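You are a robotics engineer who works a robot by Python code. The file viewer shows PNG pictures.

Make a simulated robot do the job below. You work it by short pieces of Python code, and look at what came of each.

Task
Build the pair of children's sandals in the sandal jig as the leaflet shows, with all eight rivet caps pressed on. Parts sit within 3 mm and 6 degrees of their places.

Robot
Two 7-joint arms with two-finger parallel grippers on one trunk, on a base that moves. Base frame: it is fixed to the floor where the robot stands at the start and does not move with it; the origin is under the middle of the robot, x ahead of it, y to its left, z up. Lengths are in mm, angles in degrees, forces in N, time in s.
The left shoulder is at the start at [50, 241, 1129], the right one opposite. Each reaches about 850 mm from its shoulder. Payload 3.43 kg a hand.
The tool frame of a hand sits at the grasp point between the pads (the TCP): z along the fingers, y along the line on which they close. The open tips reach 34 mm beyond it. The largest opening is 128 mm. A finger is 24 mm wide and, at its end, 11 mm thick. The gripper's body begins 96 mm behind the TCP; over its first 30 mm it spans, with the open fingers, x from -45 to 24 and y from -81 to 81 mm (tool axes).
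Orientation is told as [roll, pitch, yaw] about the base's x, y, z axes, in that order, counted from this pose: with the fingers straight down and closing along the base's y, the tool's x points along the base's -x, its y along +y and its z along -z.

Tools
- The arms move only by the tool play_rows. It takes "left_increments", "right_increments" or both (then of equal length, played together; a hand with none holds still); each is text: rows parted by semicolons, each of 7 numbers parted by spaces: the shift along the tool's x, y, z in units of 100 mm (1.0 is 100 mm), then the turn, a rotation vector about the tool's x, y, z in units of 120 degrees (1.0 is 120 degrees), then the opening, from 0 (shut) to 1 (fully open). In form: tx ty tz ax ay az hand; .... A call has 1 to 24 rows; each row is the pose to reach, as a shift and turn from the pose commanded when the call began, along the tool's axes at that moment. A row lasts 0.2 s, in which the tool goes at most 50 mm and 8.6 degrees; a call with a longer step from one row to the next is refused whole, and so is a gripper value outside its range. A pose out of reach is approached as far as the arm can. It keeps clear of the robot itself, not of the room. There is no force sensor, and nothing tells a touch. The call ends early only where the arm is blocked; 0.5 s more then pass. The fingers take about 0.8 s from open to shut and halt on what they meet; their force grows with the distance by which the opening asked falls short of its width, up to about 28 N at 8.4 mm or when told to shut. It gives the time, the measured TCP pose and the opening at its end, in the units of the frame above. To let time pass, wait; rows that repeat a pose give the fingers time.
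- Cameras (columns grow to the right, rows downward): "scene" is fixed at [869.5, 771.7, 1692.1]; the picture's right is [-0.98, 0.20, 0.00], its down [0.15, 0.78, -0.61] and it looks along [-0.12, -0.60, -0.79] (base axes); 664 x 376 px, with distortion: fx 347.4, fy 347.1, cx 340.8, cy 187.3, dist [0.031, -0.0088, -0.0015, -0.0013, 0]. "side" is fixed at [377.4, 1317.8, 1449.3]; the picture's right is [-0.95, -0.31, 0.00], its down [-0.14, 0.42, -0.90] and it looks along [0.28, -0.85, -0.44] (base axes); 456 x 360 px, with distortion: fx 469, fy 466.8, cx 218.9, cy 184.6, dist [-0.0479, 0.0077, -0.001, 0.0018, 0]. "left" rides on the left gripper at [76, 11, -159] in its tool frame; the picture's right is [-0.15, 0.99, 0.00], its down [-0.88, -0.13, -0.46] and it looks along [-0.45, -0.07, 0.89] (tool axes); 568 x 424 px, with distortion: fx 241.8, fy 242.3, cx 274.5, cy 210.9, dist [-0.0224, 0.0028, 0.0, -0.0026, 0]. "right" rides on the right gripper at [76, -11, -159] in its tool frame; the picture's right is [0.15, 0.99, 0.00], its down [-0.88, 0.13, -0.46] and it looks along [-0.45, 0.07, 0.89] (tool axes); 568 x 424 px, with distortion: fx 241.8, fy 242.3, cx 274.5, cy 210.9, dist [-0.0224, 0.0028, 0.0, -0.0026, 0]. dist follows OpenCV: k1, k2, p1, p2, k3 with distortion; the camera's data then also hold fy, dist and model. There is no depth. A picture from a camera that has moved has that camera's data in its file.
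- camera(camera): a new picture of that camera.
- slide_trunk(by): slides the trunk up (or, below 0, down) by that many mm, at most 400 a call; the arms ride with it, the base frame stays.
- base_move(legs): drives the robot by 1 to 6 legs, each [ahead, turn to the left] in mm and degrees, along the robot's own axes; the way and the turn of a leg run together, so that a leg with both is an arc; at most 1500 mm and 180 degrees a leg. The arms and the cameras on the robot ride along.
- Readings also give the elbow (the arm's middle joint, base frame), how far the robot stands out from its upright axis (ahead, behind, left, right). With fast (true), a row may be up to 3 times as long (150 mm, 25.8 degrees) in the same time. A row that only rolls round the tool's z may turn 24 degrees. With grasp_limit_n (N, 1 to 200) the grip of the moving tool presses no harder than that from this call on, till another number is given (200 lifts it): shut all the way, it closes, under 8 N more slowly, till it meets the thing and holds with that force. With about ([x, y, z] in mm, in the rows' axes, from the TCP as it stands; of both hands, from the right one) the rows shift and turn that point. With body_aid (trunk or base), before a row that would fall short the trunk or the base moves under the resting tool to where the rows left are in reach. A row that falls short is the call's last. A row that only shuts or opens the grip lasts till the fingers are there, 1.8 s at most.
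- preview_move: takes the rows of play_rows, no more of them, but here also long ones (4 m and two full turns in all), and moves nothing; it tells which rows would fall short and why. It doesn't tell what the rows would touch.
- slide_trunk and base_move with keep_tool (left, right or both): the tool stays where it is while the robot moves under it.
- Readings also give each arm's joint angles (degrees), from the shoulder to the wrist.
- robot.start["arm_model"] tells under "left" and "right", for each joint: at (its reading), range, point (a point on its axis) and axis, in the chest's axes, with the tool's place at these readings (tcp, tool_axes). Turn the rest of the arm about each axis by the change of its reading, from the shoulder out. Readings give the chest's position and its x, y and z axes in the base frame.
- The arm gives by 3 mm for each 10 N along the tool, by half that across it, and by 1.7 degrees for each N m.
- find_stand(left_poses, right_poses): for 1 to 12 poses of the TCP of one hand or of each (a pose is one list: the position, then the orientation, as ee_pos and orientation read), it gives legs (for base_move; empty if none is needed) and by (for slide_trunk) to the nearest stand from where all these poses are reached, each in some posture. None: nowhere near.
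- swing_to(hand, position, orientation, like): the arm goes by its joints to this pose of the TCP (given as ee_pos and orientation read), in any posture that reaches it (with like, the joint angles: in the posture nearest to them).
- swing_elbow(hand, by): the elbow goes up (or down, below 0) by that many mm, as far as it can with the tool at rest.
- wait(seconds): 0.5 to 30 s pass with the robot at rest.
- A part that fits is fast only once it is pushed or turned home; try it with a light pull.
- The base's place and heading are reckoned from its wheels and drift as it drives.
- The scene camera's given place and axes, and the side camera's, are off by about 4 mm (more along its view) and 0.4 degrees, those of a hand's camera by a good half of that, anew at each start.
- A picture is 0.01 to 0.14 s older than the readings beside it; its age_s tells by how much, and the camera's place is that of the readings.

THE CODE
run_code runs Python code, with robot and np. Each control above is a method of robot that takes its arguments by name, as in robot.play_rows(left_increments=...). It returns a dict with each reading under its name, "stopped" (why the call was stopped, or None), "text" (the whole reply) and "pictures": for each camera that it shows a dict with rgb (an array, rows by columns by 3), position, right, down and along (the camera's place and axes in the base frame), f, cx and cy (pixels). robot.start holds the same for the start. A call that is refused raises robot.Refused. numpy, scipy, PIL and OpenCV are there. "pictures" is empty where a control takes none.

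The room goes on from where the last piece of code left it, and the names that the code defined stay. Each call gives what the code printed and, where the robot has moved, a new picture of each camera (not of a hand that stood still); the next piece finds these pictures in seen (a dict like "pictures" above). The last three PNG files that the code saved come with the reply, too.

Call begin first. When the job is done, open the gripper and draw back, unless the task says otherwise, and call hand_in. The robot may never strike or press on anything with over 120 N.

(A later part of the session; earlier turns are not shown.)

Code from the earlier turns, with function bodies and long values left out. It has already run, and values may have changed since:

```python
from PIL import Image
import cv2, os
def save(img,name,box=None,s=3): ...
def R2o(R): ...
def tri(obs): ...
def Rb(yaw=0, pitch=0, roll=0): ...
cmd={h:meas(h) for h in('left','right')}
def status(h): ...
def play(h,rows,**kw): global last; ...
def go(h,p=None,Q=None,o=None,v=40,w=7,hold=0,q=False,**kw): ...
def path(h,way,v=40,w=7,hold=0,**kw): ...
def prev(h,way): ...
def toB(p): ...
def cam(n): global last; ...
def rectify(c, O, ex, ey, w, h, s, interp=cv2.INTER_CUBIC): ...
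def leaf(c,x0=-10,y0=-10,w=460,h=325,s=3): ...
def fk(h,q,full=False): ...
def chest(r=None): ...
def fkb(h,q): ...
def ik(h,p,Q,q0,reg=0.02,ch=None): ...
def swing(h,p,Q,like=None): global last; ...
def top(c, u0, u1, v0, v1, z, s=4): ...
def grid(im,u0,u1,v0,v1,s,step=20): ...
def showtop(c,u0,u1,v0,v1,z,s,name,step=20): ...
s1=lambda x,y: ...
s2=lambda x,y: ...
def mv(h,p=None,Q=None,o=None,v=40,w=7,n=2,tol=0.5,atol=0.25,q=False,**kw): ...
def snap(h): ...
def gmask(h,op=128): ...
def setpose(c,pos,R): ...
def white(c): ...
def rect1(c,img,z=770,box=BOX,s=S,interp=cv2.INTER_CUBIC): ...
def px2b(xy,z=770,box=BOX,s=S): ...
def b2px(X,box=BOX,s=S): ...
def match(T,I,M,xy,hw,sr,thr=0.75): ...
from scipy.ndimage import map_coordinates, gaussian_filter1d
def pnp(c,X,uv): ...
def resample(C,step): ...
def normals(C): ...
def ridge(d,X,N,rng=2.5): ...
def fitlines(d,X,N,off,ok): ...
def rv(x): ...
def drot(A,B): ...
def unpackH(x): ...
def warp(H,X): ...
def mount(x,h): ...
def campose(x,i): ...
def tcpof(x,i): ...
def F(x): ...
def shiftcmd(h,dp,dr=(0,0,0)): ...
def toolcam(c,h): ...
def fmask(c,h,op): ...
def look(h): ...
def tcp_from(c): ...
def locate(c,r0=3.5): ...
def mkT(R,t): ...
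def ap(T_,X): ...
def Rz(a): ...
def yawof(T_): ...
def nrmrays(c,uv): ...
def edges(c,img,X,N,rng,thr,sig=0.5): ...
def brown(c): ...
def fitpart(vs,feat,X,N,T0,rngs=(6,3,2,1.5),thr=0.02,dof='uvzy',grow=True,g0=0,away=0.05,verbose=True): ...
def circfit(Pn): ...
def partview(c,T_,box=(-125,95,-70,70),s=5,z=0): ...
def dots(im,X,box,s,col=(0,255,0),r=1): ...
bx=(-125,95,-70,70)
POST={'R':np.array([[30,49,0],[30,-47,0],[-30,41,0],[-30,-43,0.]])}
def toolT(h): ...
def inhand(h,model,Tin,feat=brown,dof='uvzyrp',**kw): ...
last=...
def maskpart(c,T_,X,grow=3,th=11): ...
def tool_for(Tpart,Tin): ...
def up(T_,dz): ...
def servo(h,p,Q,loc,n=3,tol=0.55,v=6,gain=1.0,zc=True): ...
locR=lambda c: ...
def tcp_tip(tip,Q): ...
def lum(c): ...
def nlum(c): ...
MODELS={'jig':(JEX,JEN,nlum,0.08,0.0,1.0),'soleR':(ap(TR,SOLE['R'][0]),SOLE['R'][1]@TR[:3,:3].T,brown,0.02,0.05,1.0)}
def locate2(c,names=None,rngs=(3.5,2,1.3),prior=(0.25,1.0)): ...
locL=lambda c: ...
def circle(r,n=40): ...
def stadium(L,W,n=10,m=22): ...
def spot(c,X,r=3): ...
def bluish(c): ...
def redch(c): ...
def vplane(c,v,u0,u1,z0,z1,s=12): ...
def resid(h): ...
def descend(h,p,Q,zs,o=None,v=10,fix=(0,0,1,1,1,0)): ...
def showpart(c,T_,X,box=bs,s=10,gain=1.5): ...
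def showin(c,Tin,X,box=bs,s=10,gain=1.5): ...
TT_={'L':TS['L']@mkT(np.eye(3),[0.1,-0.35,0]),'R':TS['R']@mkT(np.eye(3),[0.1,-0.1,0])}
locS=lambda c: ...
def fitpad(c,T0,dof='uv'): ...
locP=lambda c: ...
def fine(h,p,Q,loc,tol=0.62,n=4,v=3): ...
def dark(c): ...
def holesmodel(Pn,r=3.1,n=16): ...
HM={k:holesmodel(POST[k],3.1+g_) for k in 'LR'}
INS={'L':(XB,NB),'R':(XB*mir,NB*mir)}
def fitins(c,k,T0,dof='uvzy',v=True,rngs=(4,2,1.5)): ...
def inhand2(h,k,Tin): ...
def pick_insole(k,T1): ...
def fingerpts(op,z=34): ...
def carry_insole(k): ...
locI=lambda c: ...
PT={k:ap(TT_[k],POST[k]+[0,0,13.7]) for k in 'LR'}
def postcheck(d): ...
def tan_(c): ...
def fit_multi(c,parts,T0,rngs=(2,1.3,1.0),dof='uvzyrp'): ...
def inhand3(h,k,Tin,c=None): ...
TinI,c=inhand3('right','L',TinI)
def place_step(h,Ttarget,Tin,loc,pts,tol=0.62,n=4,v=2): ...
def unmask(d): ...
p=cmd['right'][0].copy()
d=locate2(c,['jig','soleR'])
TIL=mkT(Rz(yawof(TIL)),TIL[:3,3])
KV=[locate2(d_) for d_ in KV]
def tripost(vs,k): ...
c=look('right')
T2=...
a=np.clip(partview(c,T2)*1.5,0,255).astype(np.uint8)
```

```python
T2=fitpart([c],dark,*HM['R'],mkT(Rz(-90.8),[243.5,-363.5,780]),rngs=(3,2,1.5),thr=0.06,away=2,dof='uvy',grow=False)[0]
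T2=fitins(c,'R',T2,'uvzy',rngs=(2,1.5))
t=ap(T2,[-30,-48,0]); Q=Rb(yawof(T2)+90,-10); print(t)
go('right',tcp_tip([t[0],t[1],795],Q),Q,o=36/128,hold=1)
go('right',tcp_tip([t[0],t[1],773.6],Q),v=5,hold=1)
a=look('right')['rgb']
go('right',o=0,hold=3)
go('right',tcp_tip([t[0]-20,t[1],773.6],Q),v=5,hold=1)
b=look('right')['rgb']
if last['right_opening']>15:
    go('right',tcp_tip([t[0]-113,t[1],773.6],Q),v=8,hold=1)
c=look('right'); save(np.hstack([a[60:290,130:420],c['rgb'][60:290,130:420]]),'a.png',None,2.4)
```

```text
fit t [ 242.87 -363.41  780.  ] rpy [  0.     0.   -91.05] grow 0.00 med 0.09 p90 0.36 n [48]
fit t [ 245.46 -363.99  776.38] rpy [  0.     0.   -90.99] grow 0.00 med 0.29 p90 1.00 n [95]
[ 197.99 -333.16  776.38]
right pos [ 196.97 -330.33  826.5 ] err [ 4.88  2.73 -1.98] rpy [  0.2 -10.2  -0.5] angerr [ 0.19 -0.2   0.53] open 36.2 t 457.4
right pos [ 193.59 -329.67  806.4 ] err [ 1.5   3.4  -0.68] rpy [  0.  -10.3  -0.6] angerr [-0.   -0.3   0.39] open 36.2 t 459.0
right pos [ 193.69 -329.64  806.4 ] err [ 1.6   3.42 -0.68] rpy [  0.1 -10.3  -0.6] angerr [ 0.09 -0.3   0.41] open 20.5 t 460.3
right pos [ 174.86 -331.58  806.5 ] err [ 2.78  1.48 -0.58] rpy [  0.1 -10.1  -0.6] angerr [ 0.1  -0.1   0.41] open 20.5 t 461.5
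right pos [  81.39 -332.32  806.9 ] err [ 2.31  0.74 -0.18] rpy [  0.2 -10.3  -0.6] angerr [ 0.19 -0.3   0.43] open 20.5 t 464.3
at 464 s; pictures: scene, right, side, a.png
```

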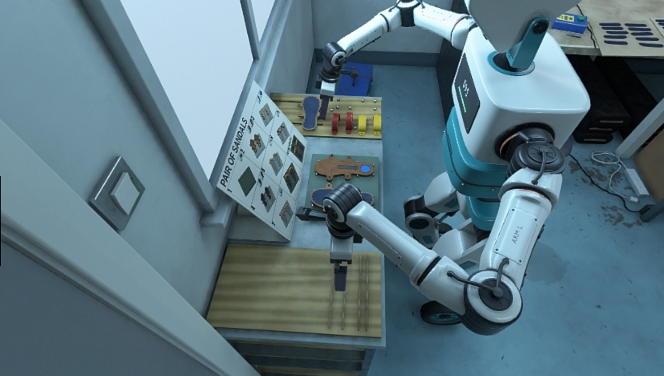

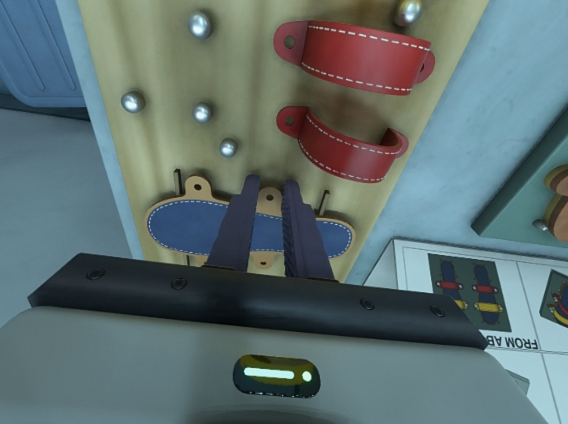

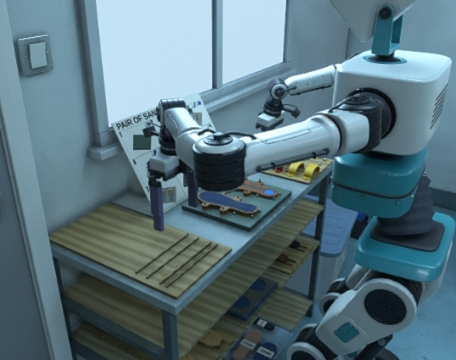

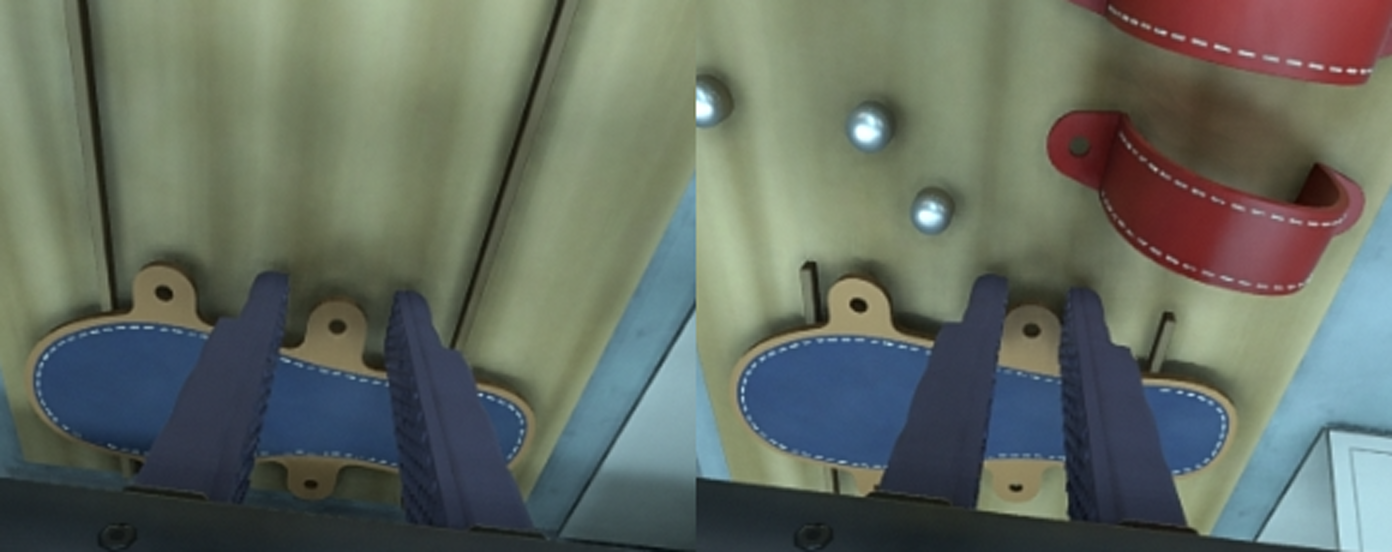

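```python
go('right',o=36/128,hold=2,q=True)
go('right',cmd['right'][0]+[0,0,55],v=10,q=True)
shiftcmd('right',[1.8,1.5,-0.7],[0.1,-0.15,0.3])
IV=[]
for pp,QQ in [([130,-362,860],Rb(0)),([100,-362,860],Rb(-45)),([70,-362,860],Rb(-160)),([130,-362,855],Rb(-90)),([130,-335,850],Rb(-90))]:
    go('right',pp,QQ,o=1,hold=2); IV.append(look('right'))
Ti,g_=fitpart(IV,dark,*HM['R'],mkT(Rz(-90.8),[132,-362,780]),rngs=(4,2.5,2,1.5),thr=0.08,away=2,dof='uvzy')
TI=[fitpart([c],dark,*HM['R'],Ti,rngs=(2.5,2,1.5),thr=0.08,away=2,dof='uvzy',grow=False)[0] for c in IV]
for c,Tv in zip(IV,TI): fitins(c,'R',Tv)
XBR,NBR=INS['R']; offs=[]
for c,Tv in zip(IV,TI):
    off,ok=edges(c,bluish(c),ap(Tv,XBR),NBR@Tv[:3,:3].T,1.5,0.05); offs.append(np.where(ok,off,np.nan))
m=gaussian_filter1d(np.nan_to_num(np.nanmedian(offs,0)),1.5,mode='wrap'); print(m[::8])
a=np.clip(partview(IV[3],TI[3])*1.3,0,255).astype(np.uint8); dots(a,XBR,bx,5,(255,0,0),0.8); dots(a,HM['R'][0],bx,5,(0,255,0),0.7); Image.fromarray(a).save('a.png')
```

```text
right pos [ 131.18 -360.51  861.3 ] err [1.18 1.49 1.3 ] rpy [ 0.1  0.3 -0. ] angerr [ 0.1  0.3 -0. ] open 128.0 t 468.2
right pos [ 100.22 -362.33  860.8 ] err [ 0.22 -0.33  0.8 ] rpy [  0.1   0.  -45.1] angerr [ 0.07 -0.07 -0.1 ] open 128.0 t 470.0
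right pos [  70.64 -360.68  860.  ] err [ 0.64  1.32 -0.  ] rpy [   0.1    0.  -160.2] angerr [-0.09 -0.03 -0.2 ] open 128.0 t 474.0
right pos [ 130.43 -360.81  854.1 ] err [ 0.43  1.19 -0.9 ] rpy [ -0.3  -0.2 -89.7] angerr [-0.2  0.3  0.3] open 128.0 t 476.5
right pos [ 131.86 -333.97  851.2 ] err [1.86 1.03 1.2 ] rpy [ -0.2  -0.2 -89.8] angerr [-0.2  0.2  0.2] open 128.0 t 477.5
fit t [ 134.69 -360.76  778.47] rpy [  0.     0.   -87.62] grow -0.04 med 0.36 p90 0.85 n [64, 55, 64, 64, 64]
fit t [ 134.28 -361.37  779.49] rpy [  0.     0.   -87.49] grow 0.00 med 0.11 p90 0.37 n [64]
fit t [ 134.92 -359.91  777.93] rpy [  0.     0.   -87.39] grow 0.00 med 0.09 p90 0.18 n [54]
fit t [ 134.48 -360.78  779.41] rpy [  0.     0.   -87.35] grow 0.00 med 0.10 p90 0.19 n [64]
fit t [ 135.41 -360.22  780.02] rpy [  0.     0.   -87.91] grow 0.00 med 0.07 p90 0.21 n [64]
fit t [ 134.34 -360.41  779.07] rpy [  0.    0.  -87.8] grow 0.00 med 0.14 p90 0.36 n [64]
fit t [ 134.32 -361.45  779.31] rpy [  0.     0.   -87.55] grow 0.00 med 0.10 p90 0.26 n [123]
fit t [ 134.9  -360.    777.81] rpy [  0.    0.  -87.5] grow 0.00 med 0.12 p90 0.33 n [148]
fit t [ 134.54 -360.76  779.55] rpy [  0.     0.   -87.38] grow 0.00 med 0.08 p90 0.19 n [151]
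fit t [ 135.37 -360.07  779.85] rpy [  0.   0. -88.] grow 0.00 med 0.09 p90 0.26 n [150]
fit t [ 134.37 -360.31  778.83] rpy [  0.     0.   -87.79] grow 0.00 med 0.10 p90 0.26 n [149]
[-0.1  -0.03 -0.   -0.07  0.06  0.04  0.01 -0.01 -0.11  0.    0.06  0.12  0.09  0.04  0.01  0.02 -0.04 -0.17 -0.07]
at 478 s; pictures: scene, right, side, a.png
```

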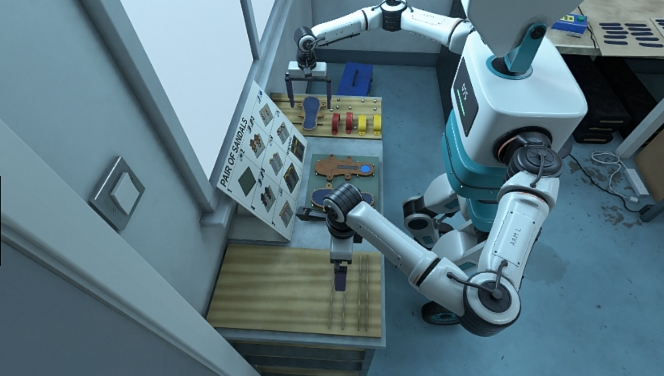

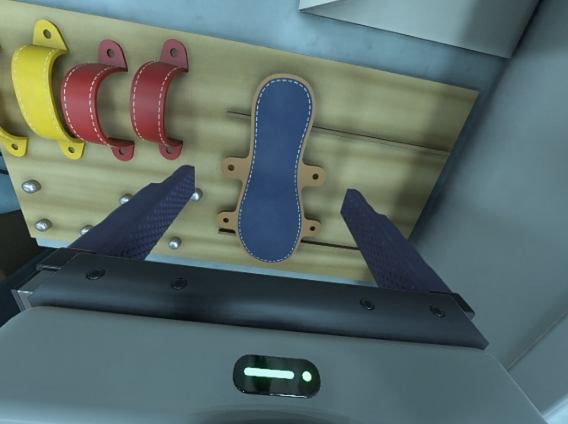

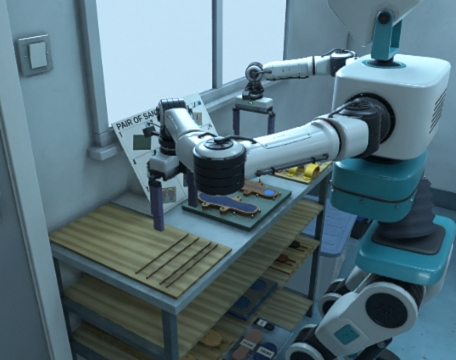

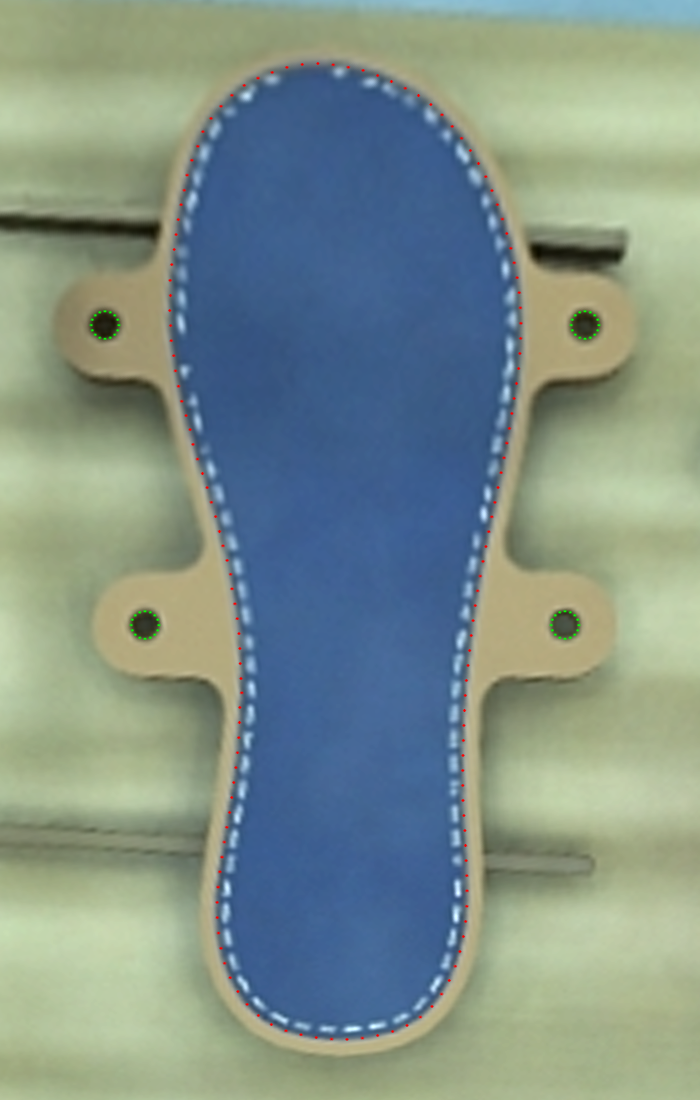

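```python
T1=TI[4]; g=ap(T1,[-29.5,-1,0]); Qg=Rb(yawof(T1))
go('right',[g[0],g[1],850],Qg,o=114/128,q=True)
go('right',[g[0],g[1],820],Qg,v=10,hold=1,q=True)
T1=fitins(look('right'),'R',T1); g=ap(T1,[-29.5,-1,0]); Qg=Rb(yawof(T1))
go('right',[g[0],g[1],g[2]+25.8],Qg,v=4,hold=1)
T1=fitins(look('right'),'R',T1); print(cmd['right'][0]-T1[:3,3])
go('right',o=0,hold=3)
Tin=np.linalg.inv(toolT('right'))@T1; p0=cmd['right'][0].copy()
for dp,v_ in [((0,0,0),3),((0,0,3),3),((0,0,8),3),((0,0,18),10),((0,0,8),10)]:
    go('right',p0+dp,v=v_,hold=1,q=True); Tin,c=inhand2('right','R',Tin)
    assert c['open']>95
TinI=Tin.copy(); KI='R'
Tin=carry_insole('R')
```

```text
fit t [ 135.67 -360.16  780.78] rpy [  0.     0.   -87.61] grow 0.00 med 0.09 p90 0.20 n [123]
right pos [ 134.61 -330.25  806.1 ] err [ 1.17  0.47 -0.48] rpy [ -0.2  -0.1 -87.8] angerr [-0.11  0.2  -0.19] open 113.8 t 480.5
fit t [ 134.96 -360.15  780.52] rpy [  0.     0.   -87.43] grow 0.00 med 0.07 p90 0.18 n [115]
[-1.52 29.43 26.07]
right pos [ 134.3  -330.64  805.8 ] err [ 0.86  0.08 -0.78] rpy [ -0.3  -0.2 -87.4] angerr [-0.21  0.29  0.21] open 103.6 t 481.9
open 103.6 in hand [-29.28   1.22  25.66] rpy [  0.67   0.36 -88.05]
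open 103.6 in hand [-29.28   1.23  25.64] rpy [  0.61   0.37 -88.04]
open 103.6 in hand [-29.28   1.23  25.63] rpy [  0.6    0.35 -88.04]
open 103.6 in hand [-29.28   1.22  25.62] rpy [  0.56   0.38 -88.04]
open 103.6 in hand [-29.28   1.22  25.67] rpy [  0.67   0.37 -88.04]
open 103.6 in hand [-29.28   1.22  25.73] rpy [  0.66   0.46 -88.04]
open 103.6 in hand [-29.29   1.23  25.59] rpy [  0.55   0.38 -45.43]
open 103.6 in hand [-29.27   1.2   25.75] rpy [ 0.62  0.32 -0.45]
open 103.6 in hand [-29.29   1.22  25.86] rpy [ 0.09  0.05 -0.84]
at 496 s; pictures: scene, right, side
```

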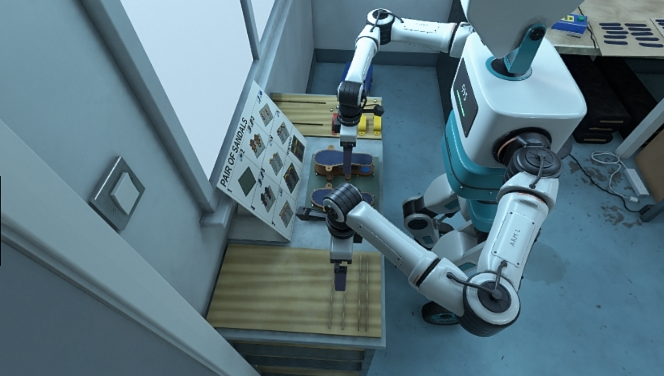

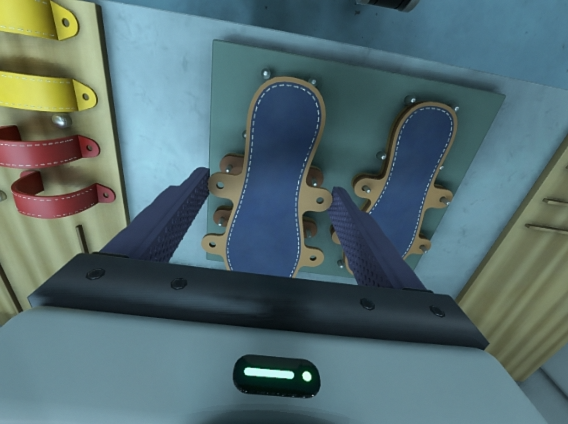

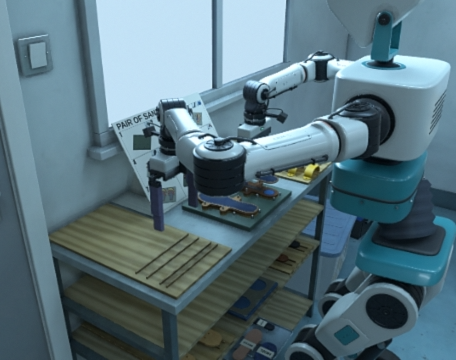

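```python
TinI,c=inhand3('right','R',Tin)
p,Q=tool_for(up(TT_['R'],30),TinI); print(p,R2o(Q))
d=servo('right',p,Q,locI,n=2,v=8,gain=0.8); postcheck(d)
ims=[]
for dz in [24,21.5,20,18.5,17,15,13]:
    d,e=place_step('right',up(TT_['R'],dz),TinI,locI,POST['R'],n=4 if dz>19 else 1)
    Tin,c=inhand3('right','R',TinI,unmask(d))
    ims.append(np.clip(partview(toolcam(c,'right'),TinI,(-45,45,-62,62),5)*1.4,0,255).astype(np.uint8))
    if np.abs(ap(Tin,POST['R'])-ap(TinI,POST['R'])).max()>1.0 or e[2]>1.6: print('contact'); break
ims=ims[-4:]
while len(ims)<4: ims.append(ims[0]*0)
Image.fromarray(np.vstack([np.hstack(ims[i:i+2]) for i in(0,2)])).save('a.png')
```

```text
open 103.6 in hand [-29.32   1.23  25.88] rpy [-0.1   0.18 -0.82] (0.092, [116, 54])
[-23.96 -59.38 844.61] [-0.57 -0.55 -0.42]
  z 844.6 err [ 0.2  -0.2  -1.17] [-0.02 -0.07 -0.19] (0.137, [71, 6, 88])
L [ 36.58 123.67 802.7 ] [ 0.5  -0.55  0.  ]
L [-23.9  36.  802.7] [-0.39 -0.18  0.  ]
L [-23.44 120.   802.7 ] [ 0.23 -0.48  0.  ]
  z 813.0 err [-0.01 -0.86 -0.73] worst 0.93 [ 0.01 -0.03 -0.13] (0.106, [69, 2, 88])
  z 813.0 err [-0.1   0.08 -0.86] worst 0.27 [ 0.   -0.05 -0.15] (0.107, [68, 2, 88])
open 103.6 in hand [-29.27   1.24  25.97] rpy [ 0.01 -0.23 -1.01] (0.099, [116, 60])
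  z 810.5 err [-0.03  0.28 -0.86] worst 0.36 [-0.   -0.03 -0.11] (0.107, [68, 1, 87])
open 103.6 in hand [-29.32   1.23  25.88] rpy [ 0.03  0.06 -0.95] (0.078, [116, 57])
  z 809.0 err [-0.14  0.32 -0.68] worst 0.46 [ 0.01 -0.02 -0.14] (0.114, [68, 88])
open 103.6 in hand [-29.31   1.23  25.92] rpy [ 0.07 -0.   -0.98] (0.083, [116, 53])
  z 807.5 err [ 0.94  0.34 -0.84] worst 1.13 [ 0.01 -0.03 -0.15] (0.107, [69, 88])
open 103.6 in hand [-29.33   1.23  25.86] rpy [ 0.03 -0.04 -1.  ] (0.081, [116, 54])
  z 806.0 err [ 0.94  0.42 -0.68] worst 1.12 [ 0.01 -0.01 -0.1 ] (0.115, [68, 88])
open 103.6 in hand [-29.3    1.23  25.97] rpy [ 0.09 -0.02 -0.96] (0.088, [116, 46])
  z 804.0 err [ 0.84  0.33 -0.75] worst 1.01 [-0.02 -0.02 -0.13] (0.106, [67, 88])
open 103.6 in hand [-29.23   1.22  25.98] rpy [-0.03 -0.31 -1.01] (0.115, [116, 55])
  z 802.0 err [ 0.91  0.19 -0.86] worst 1.04 [-0.03 -0.03 -0.13] (0.094, [67, 88])
open 103.6 in hand [-29.26   1.22  25.71] rpy [-0.18 -0.44 -1.01] (0.132, [116, 60])
at 502 s; pictures: scene, right, side, a.png
```

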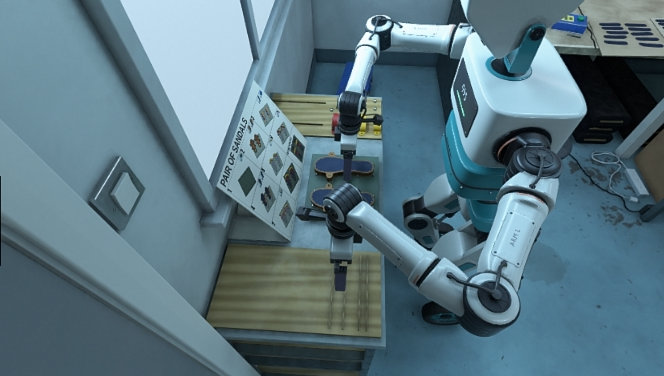

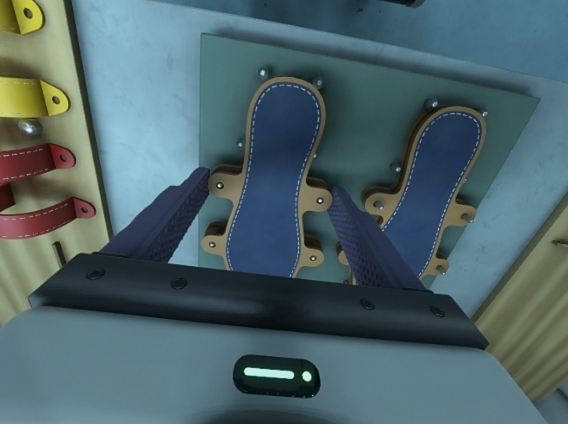

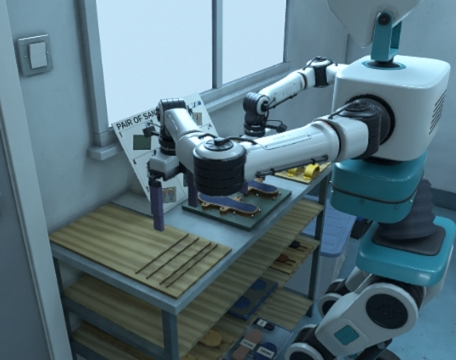

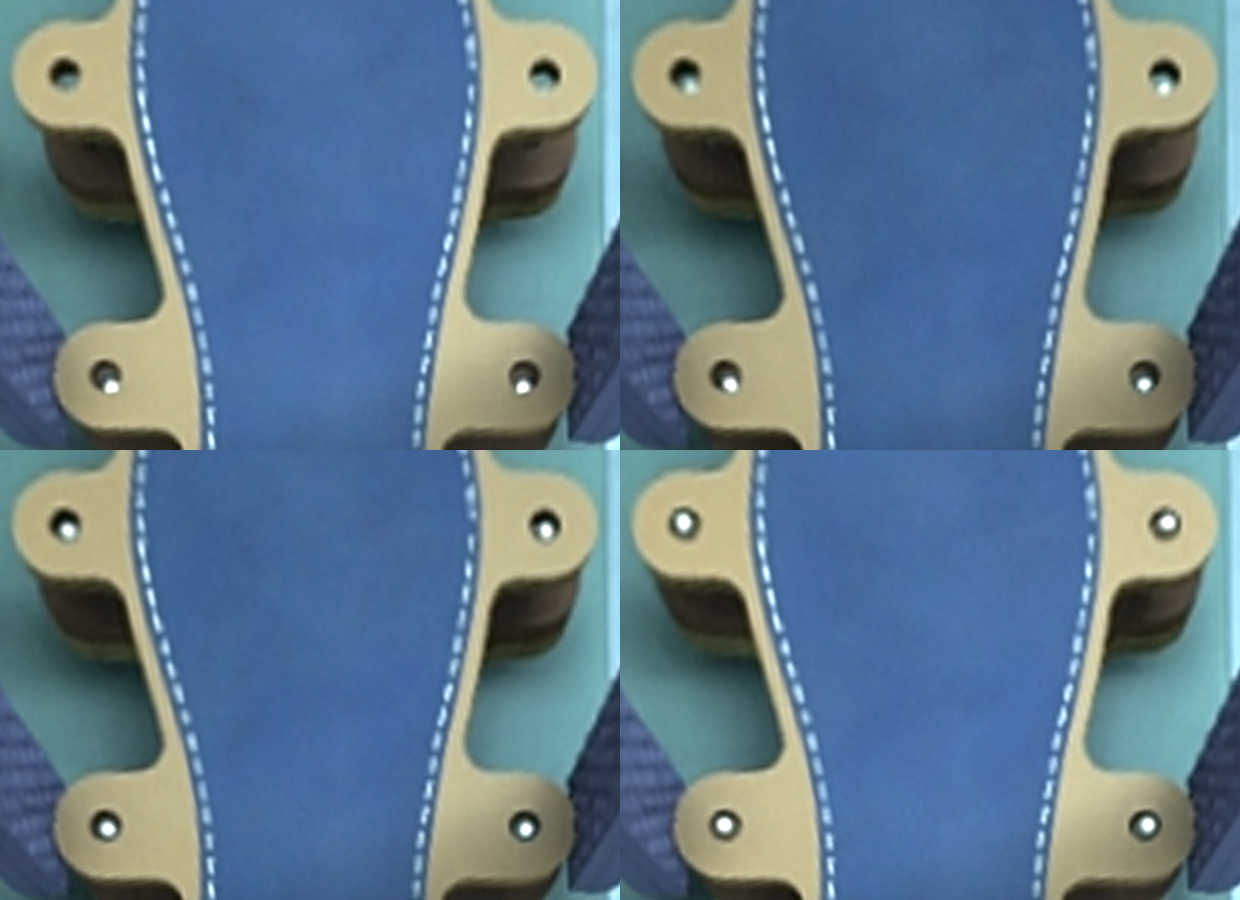

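```python
shiftcmd('right',[0.4,0,-0.7])
for dz in [11,9]:
    d,e=place_step('right',up(TT_['R'],dz),TinI,locI,POST['R'],n=1,v=3); Tin=inhand2('right','R',TinI)[0]
go('right',o=112/128,hold=3)
p=cmd['right'][0].copy(); go('right',p+[0,0,35],v=6,q=True)
MODELS.pop('soleR'); KV=[]
for pp,QQ in [([-10,10,865],Rb(0)),([50,10,865],Rb(0)),([10,-40,865],Rb(-90)),([0,40,865],Rb(-90)),([-50,10,865],Rb(-180)),([-10,10,865],Rb(-180))]:
    go('right',pp,QQ,o=1,hold=2,q=True); KV.append(look('right'))
KVf=[locate2(c) for c in KV]
TIR=fitpart(KVf,bluish,*INS['R'],up(TT_['R'],4.4),rngs=(2,1.5),thr=0.05,away=2,dof='uvzyrp',grow=False)[0]; print(TT_['R'][:3,3],yawof(TT_['R']))
TIR=mkT(Rz(yawof(TIR)),TIR[:3,3]); MODELS['insR']=(ap(TIR,INS['R'][0]),INS['R'][1]@TIR[:3,:3].T,bluish,0.05,2,1.0)
KVf=[locate2(c) for c in KV]
for c,d in zip(KV,KVf): print(tcp_from(d)[0]-c['cmd'][0],drot(tcp_from(d)[1],c['cmd'][1]),d['rms'])
for k in 'LR': print(k,tripost(KVf,k)-PT[k])
Image.fromarray(np.clip(top(KVf[1],-120,100,-125,145,793,4)*1.2,0,255).astype(np.uint8)).save('a.png')
```

```text
z 800.0 err [ 1.01  0.26 -0.19] worst 1.12 [-0.    0.01 -0.09] (0.096, [69, 88])
open 103.6 in hand [-29.29   1.22  25.87] rpy [ 0.2  -0.11 -0.86]
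  z 798.0 err [0.37 0.23 0.32] worst 0.50 [ 0.03  0.03 -0.06] (0.1, [65, 86])
open 103.6 in hand [-29.3    1.23  25.83] rpy [ 0.21 -0.12 -0.86]
right pos [-23.97 -58.39 824.6 ] err [-0.01  0.99  0.99] rpy [-0.7 -0.4 -0.4] angerr [-0.12  0.15  0.02] open 112.3 t 504.2
fit t [  6.04 -58.24 793.51] rpy [ 0.65 -0.21 -0.8 ] grow 0.00 med 0.14 p90 0.35 n [126, 108, 120, 78, 133, 130]
[  5.62 -58.63 789.  ] -0.8379333526954779
[2.47 0.5  2.29] [-0.01 -0.08  0.04] (0.094, [110, 128, 126])
[1.33 0.   1.5 ] [0.03 0.12 0.12] (0.082, [117, 121, 107])
[-0.29  0.97  1.13] [-0.15  0.07  0.06] (0.079, [95, 93, 120])
[-0.83  0.95  0.3 ] [0.11 0.04 0.25] (0.119, [35, 150, 77])
[0.76 1.01 0.79] [-0.08  0.1  -0.04] (0.079, [98, 116, 133])
[0.97 0.49 1.48] [-0.13  0.28  0.09] (0.088, [135, 127, 131])
L [[-0.44 -0.29  0.5 ]
 [-0.26 -0.53  0.04]
 [-0.37 -0.25  0.62]
 [-0.22 -0.49  0.43]]
R [[ 0.19 -0.03  0.92]
 [ 0.24  0.12  0.79]
 [ 0.36 -0.02  0.52]
 [ 0.51 -0.13 -0.  ]]
at 516 s; pictures: scene, right, side, a.png
```

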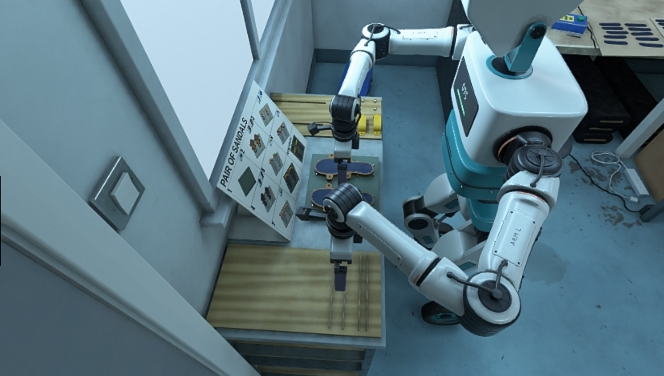

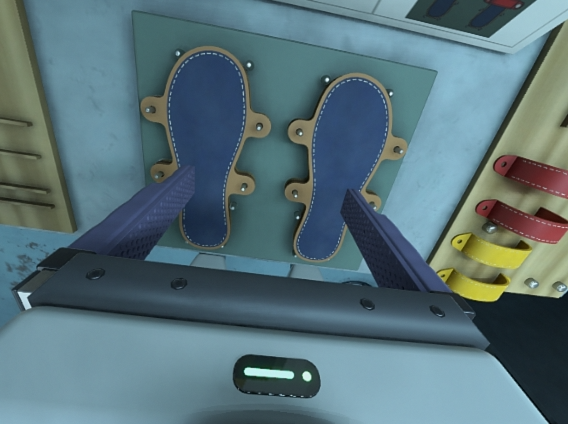

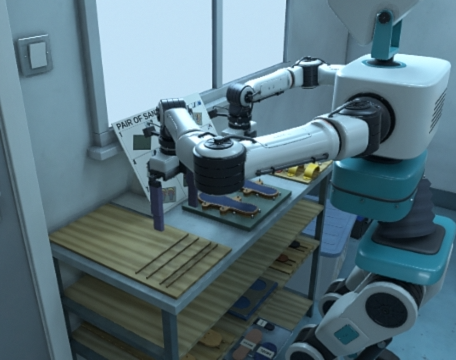

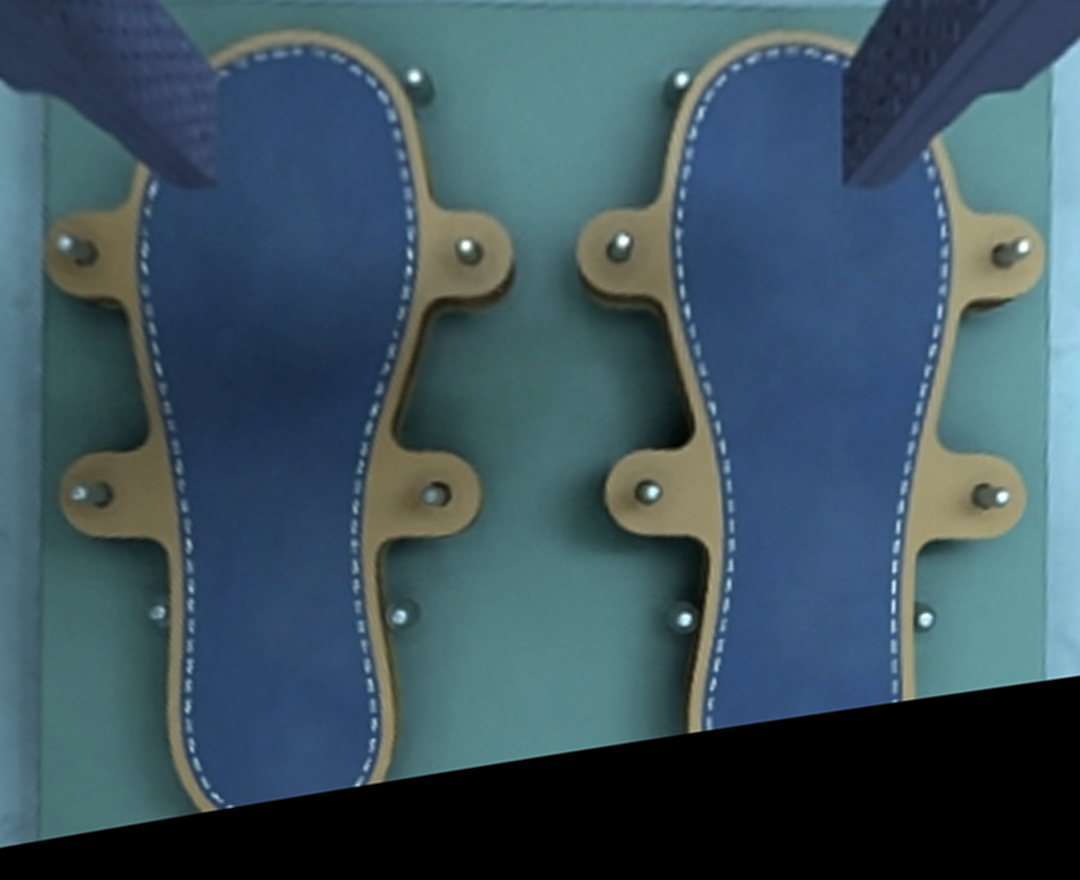

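```python
PT={k:tripost(KVf,k) for k in 'LR'}
for k in 'LR': PT[k][:,2]=803.2
print(PT)
shiftcmd('right',[0.7,0.6,1.0],[0,0.1,0.05])
go('right',[-20,-200,880],Rb(-135),q=True)
TV_=[]
for pp,QQ in [([-110,-300,865],Rb(-180)),([-50,-330,865],Rb(-180)),([-70,-340,865],Rb(-90)),([-70,-280,865],Rb(-90)),([-10,-300,865],Rb(0)),([-50,-330,865],Rb(0))]:
    go('right',pp,QQ,hold=2); TV_.append(look('right'))
bt=(-150,70,-465,-225)
ims=[grid(top(c,*bt,771,2.7),*bt,2.7) for c in TV_]
Image.fromarray(np.vstack([np.hstack(ims[i:i+2]) for i in(0,2,4)])).save('a.png')
```

```text
{'L': array([[ 35.62,  27.39, 803.2 ],
       [ 36.31, 123.14, 803.2 ],
       [-24.27,  35.75, 803.2 ],
       [-23.66, 119.51, 803.2 ]]), 'R': array([[  36.52,  -10.1 ,  803.2 ],
       [  35.16, -105.94,  803.2 ],
       [ -23.42,  -17.21,  803.2 ],
       [ -24.5 , -101.32,  803.2 ]])}
right pos [-110.06 -302.43  864.8 ] err [-0.06 -2.43 -0.2 ] rpy [  0.2   0.2 179.8] angerr [-0.2 -0.2 -0.2] open 128.0 t 520.1
right pos [ -51.39 -331.39  865.6 ] err [-1.39 -1.39  0.6 ] rpy [  0.2   0.1 180. ] angerr [-0.2 -0.1 -0. ] open 128.0 t 521.0
right pos [ -70.19 -339.32  864.8 ] err [-0.19  0.68 -0.2 ] rpy [  0.4  -0.2 -89.9] angerr [-0.2 -0.4  0.1] open 128.0 t 524.1
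right pos [ -69.73 -278.82  865.5 ] err [0.27 1.18 0.5 ] rpy [  0.3   0.  -90.1] angerr [-0.  -0.3 -0.1] open 128.0 t 525.2
right pos [  -9.98 -300.88  865.  ] err [ 0.02 -0.88 -0.  ] rpy [0.2 0.  0.2] angerr [0.2 0.  0.2] open 128.0 t 528.3
right pos [ -50.82 -330.41  865.5 ] err [-0.82 -0.41  0.5 ] rpy [0.2 0.  0.1] angerr [0.2 0.  0.1] open 128.0 t 529.4
at 529 s; pictures: scene, right, side, a.png
```

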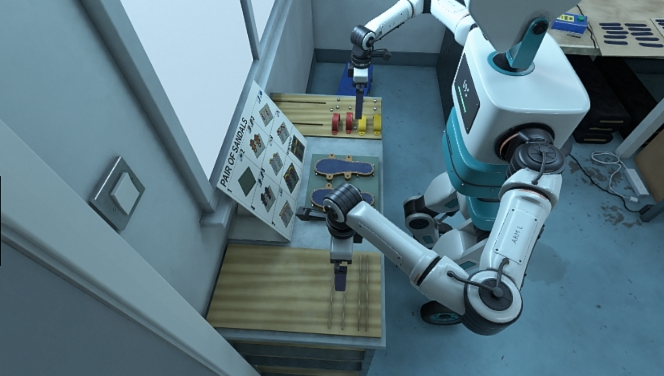

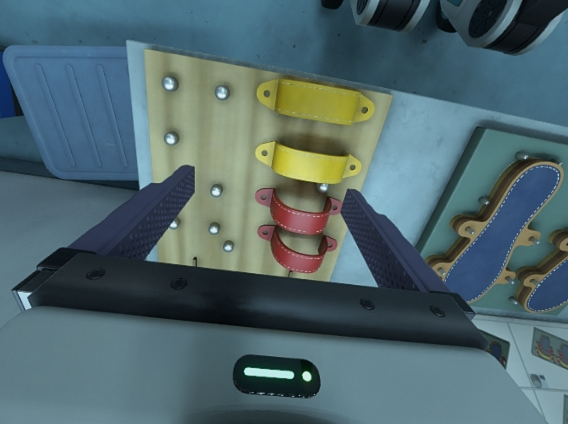

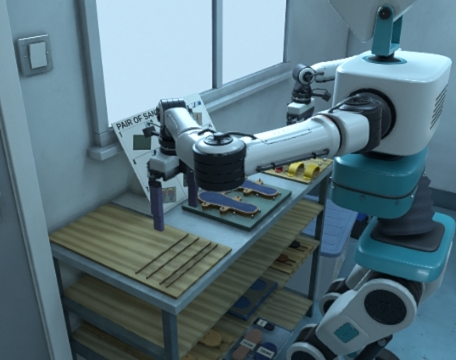

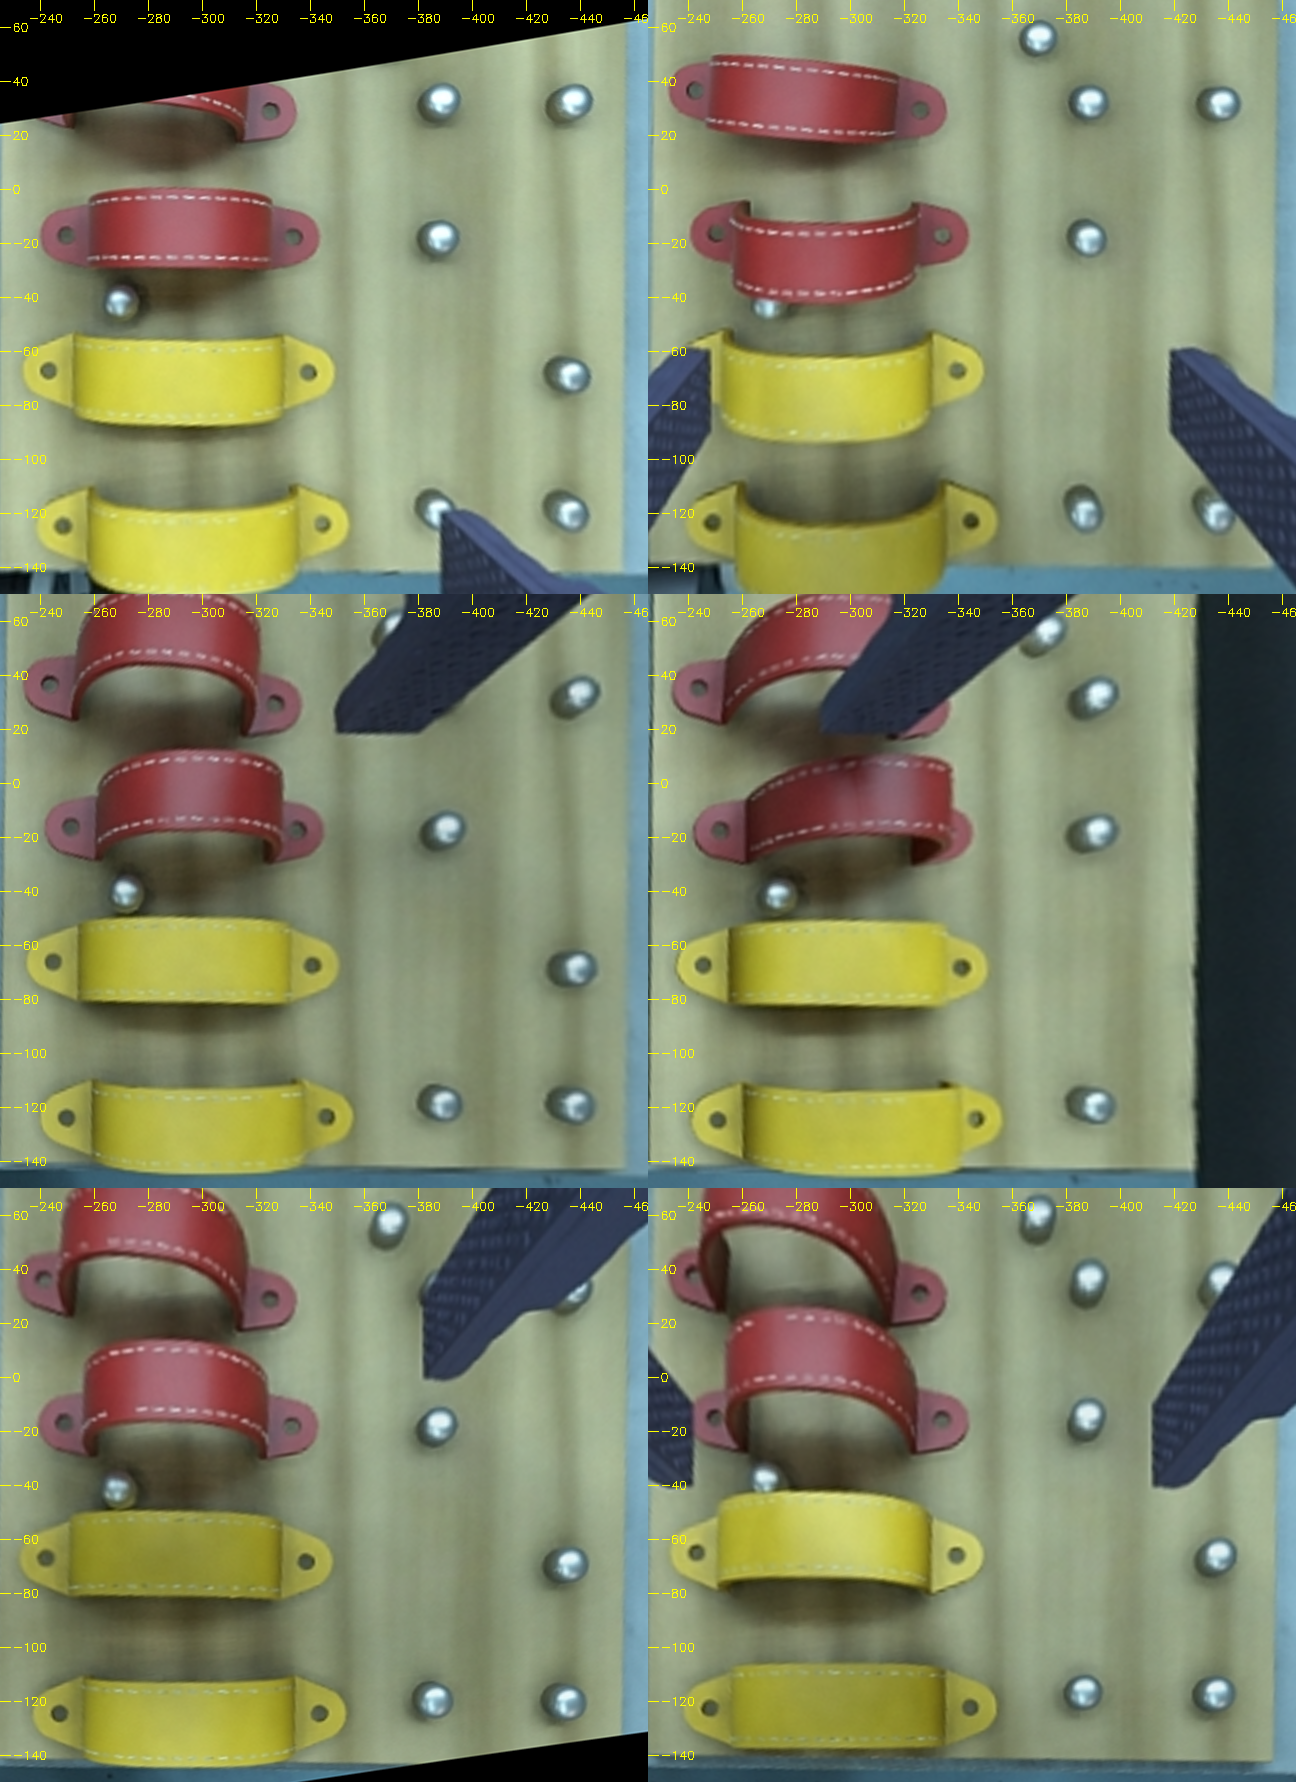

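```python
def lumf(c): return -np.log(cv2.GaussianBlur(c['rgb'].astype(np.float32),(0,0),0.4)[...,0]+40)
STR={'Y':np.array([[0,48,0],[0,-48,0.]]),'R':np.array([[0,42,0],[0,-42,0.]])}
HS={k:holesmodel(v,2.9) for k,v in STR.items()}
ST={}
for nm,k,c0,yw in [('Y1','Y',(-67,-291),-0.6),('Y2','Y',(-123.7,-296),0.3),('R1','R',(-17.2,-291.5),-0.3),('R2','R',(33,-284),-4.8)]:
    ST[nm],_=fitpart(TV_,lumf,*HS[k],mkT(Rz(yw),[*c0,771]),rngs=(2.5,2,1.5),thr=0.06,away=2,dof='uvzy')
def side(c,T_,x,s=6,w=62,h=(-5,55)):
    im=rectify(c,ap(T_,[x,w,h[1]]),-T_[:3,1],[0,0,-1],2*w,h[1]-h[0],s); im=np.clip(im*1.2,0,255).astype(np.uint8)
    for z in np.arange(0,h[1],5):
        y=int((h[1]-z)*s); cv2.line(im,(0,y),(im.shape[1],y),(255,255,255),1) if z%10==0 else None; cv2.putText(im,'%d'%z,(2,y-2),0,0.4,(255,255,255),1)
    return im
Image.fromarray(np.vstack([np.hstack([side(TV_[1],ST['Y2'],14),side(TV_[5],ST['R2'],-12)]),np.hstack([side(TV_[1],ST['Y1'],14),side(TV_[5],ST['R1'],-12)])])).save('a.png')
save(TV_[5]['rgb'],'b.png',(140,60,400,290),5)
```

```text
fit t [ -67.12 -291.56  773.99] rpy [ 0.    0.   -0.37] grow -0.06 med 0.54 p90 1.14 n [32, 16, 31, 28, 25, 32]
fit t [-123.26 -296.8   774.04] rpy [0.   0.   0.28] grow -0.11 med 0.49 p90 1.13 n [32, 22, 32, 26, 21, 32]
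fit t [ -17.64 -292.26  774.94] rpy [ 0.    0.   -0.22] grow 0.06 med 0.42 p90 1.14 n [30, 23, 30, 17, 28, 21]
fit t [  32.58 -284.17  772.59] rpy [ 0.    0.   -5.03] grow 0.19 med 0.46 p90 1.13 n [16, 29, 31, 8, 29, 23]
at 529 s; pictures: a.png, b.png
```

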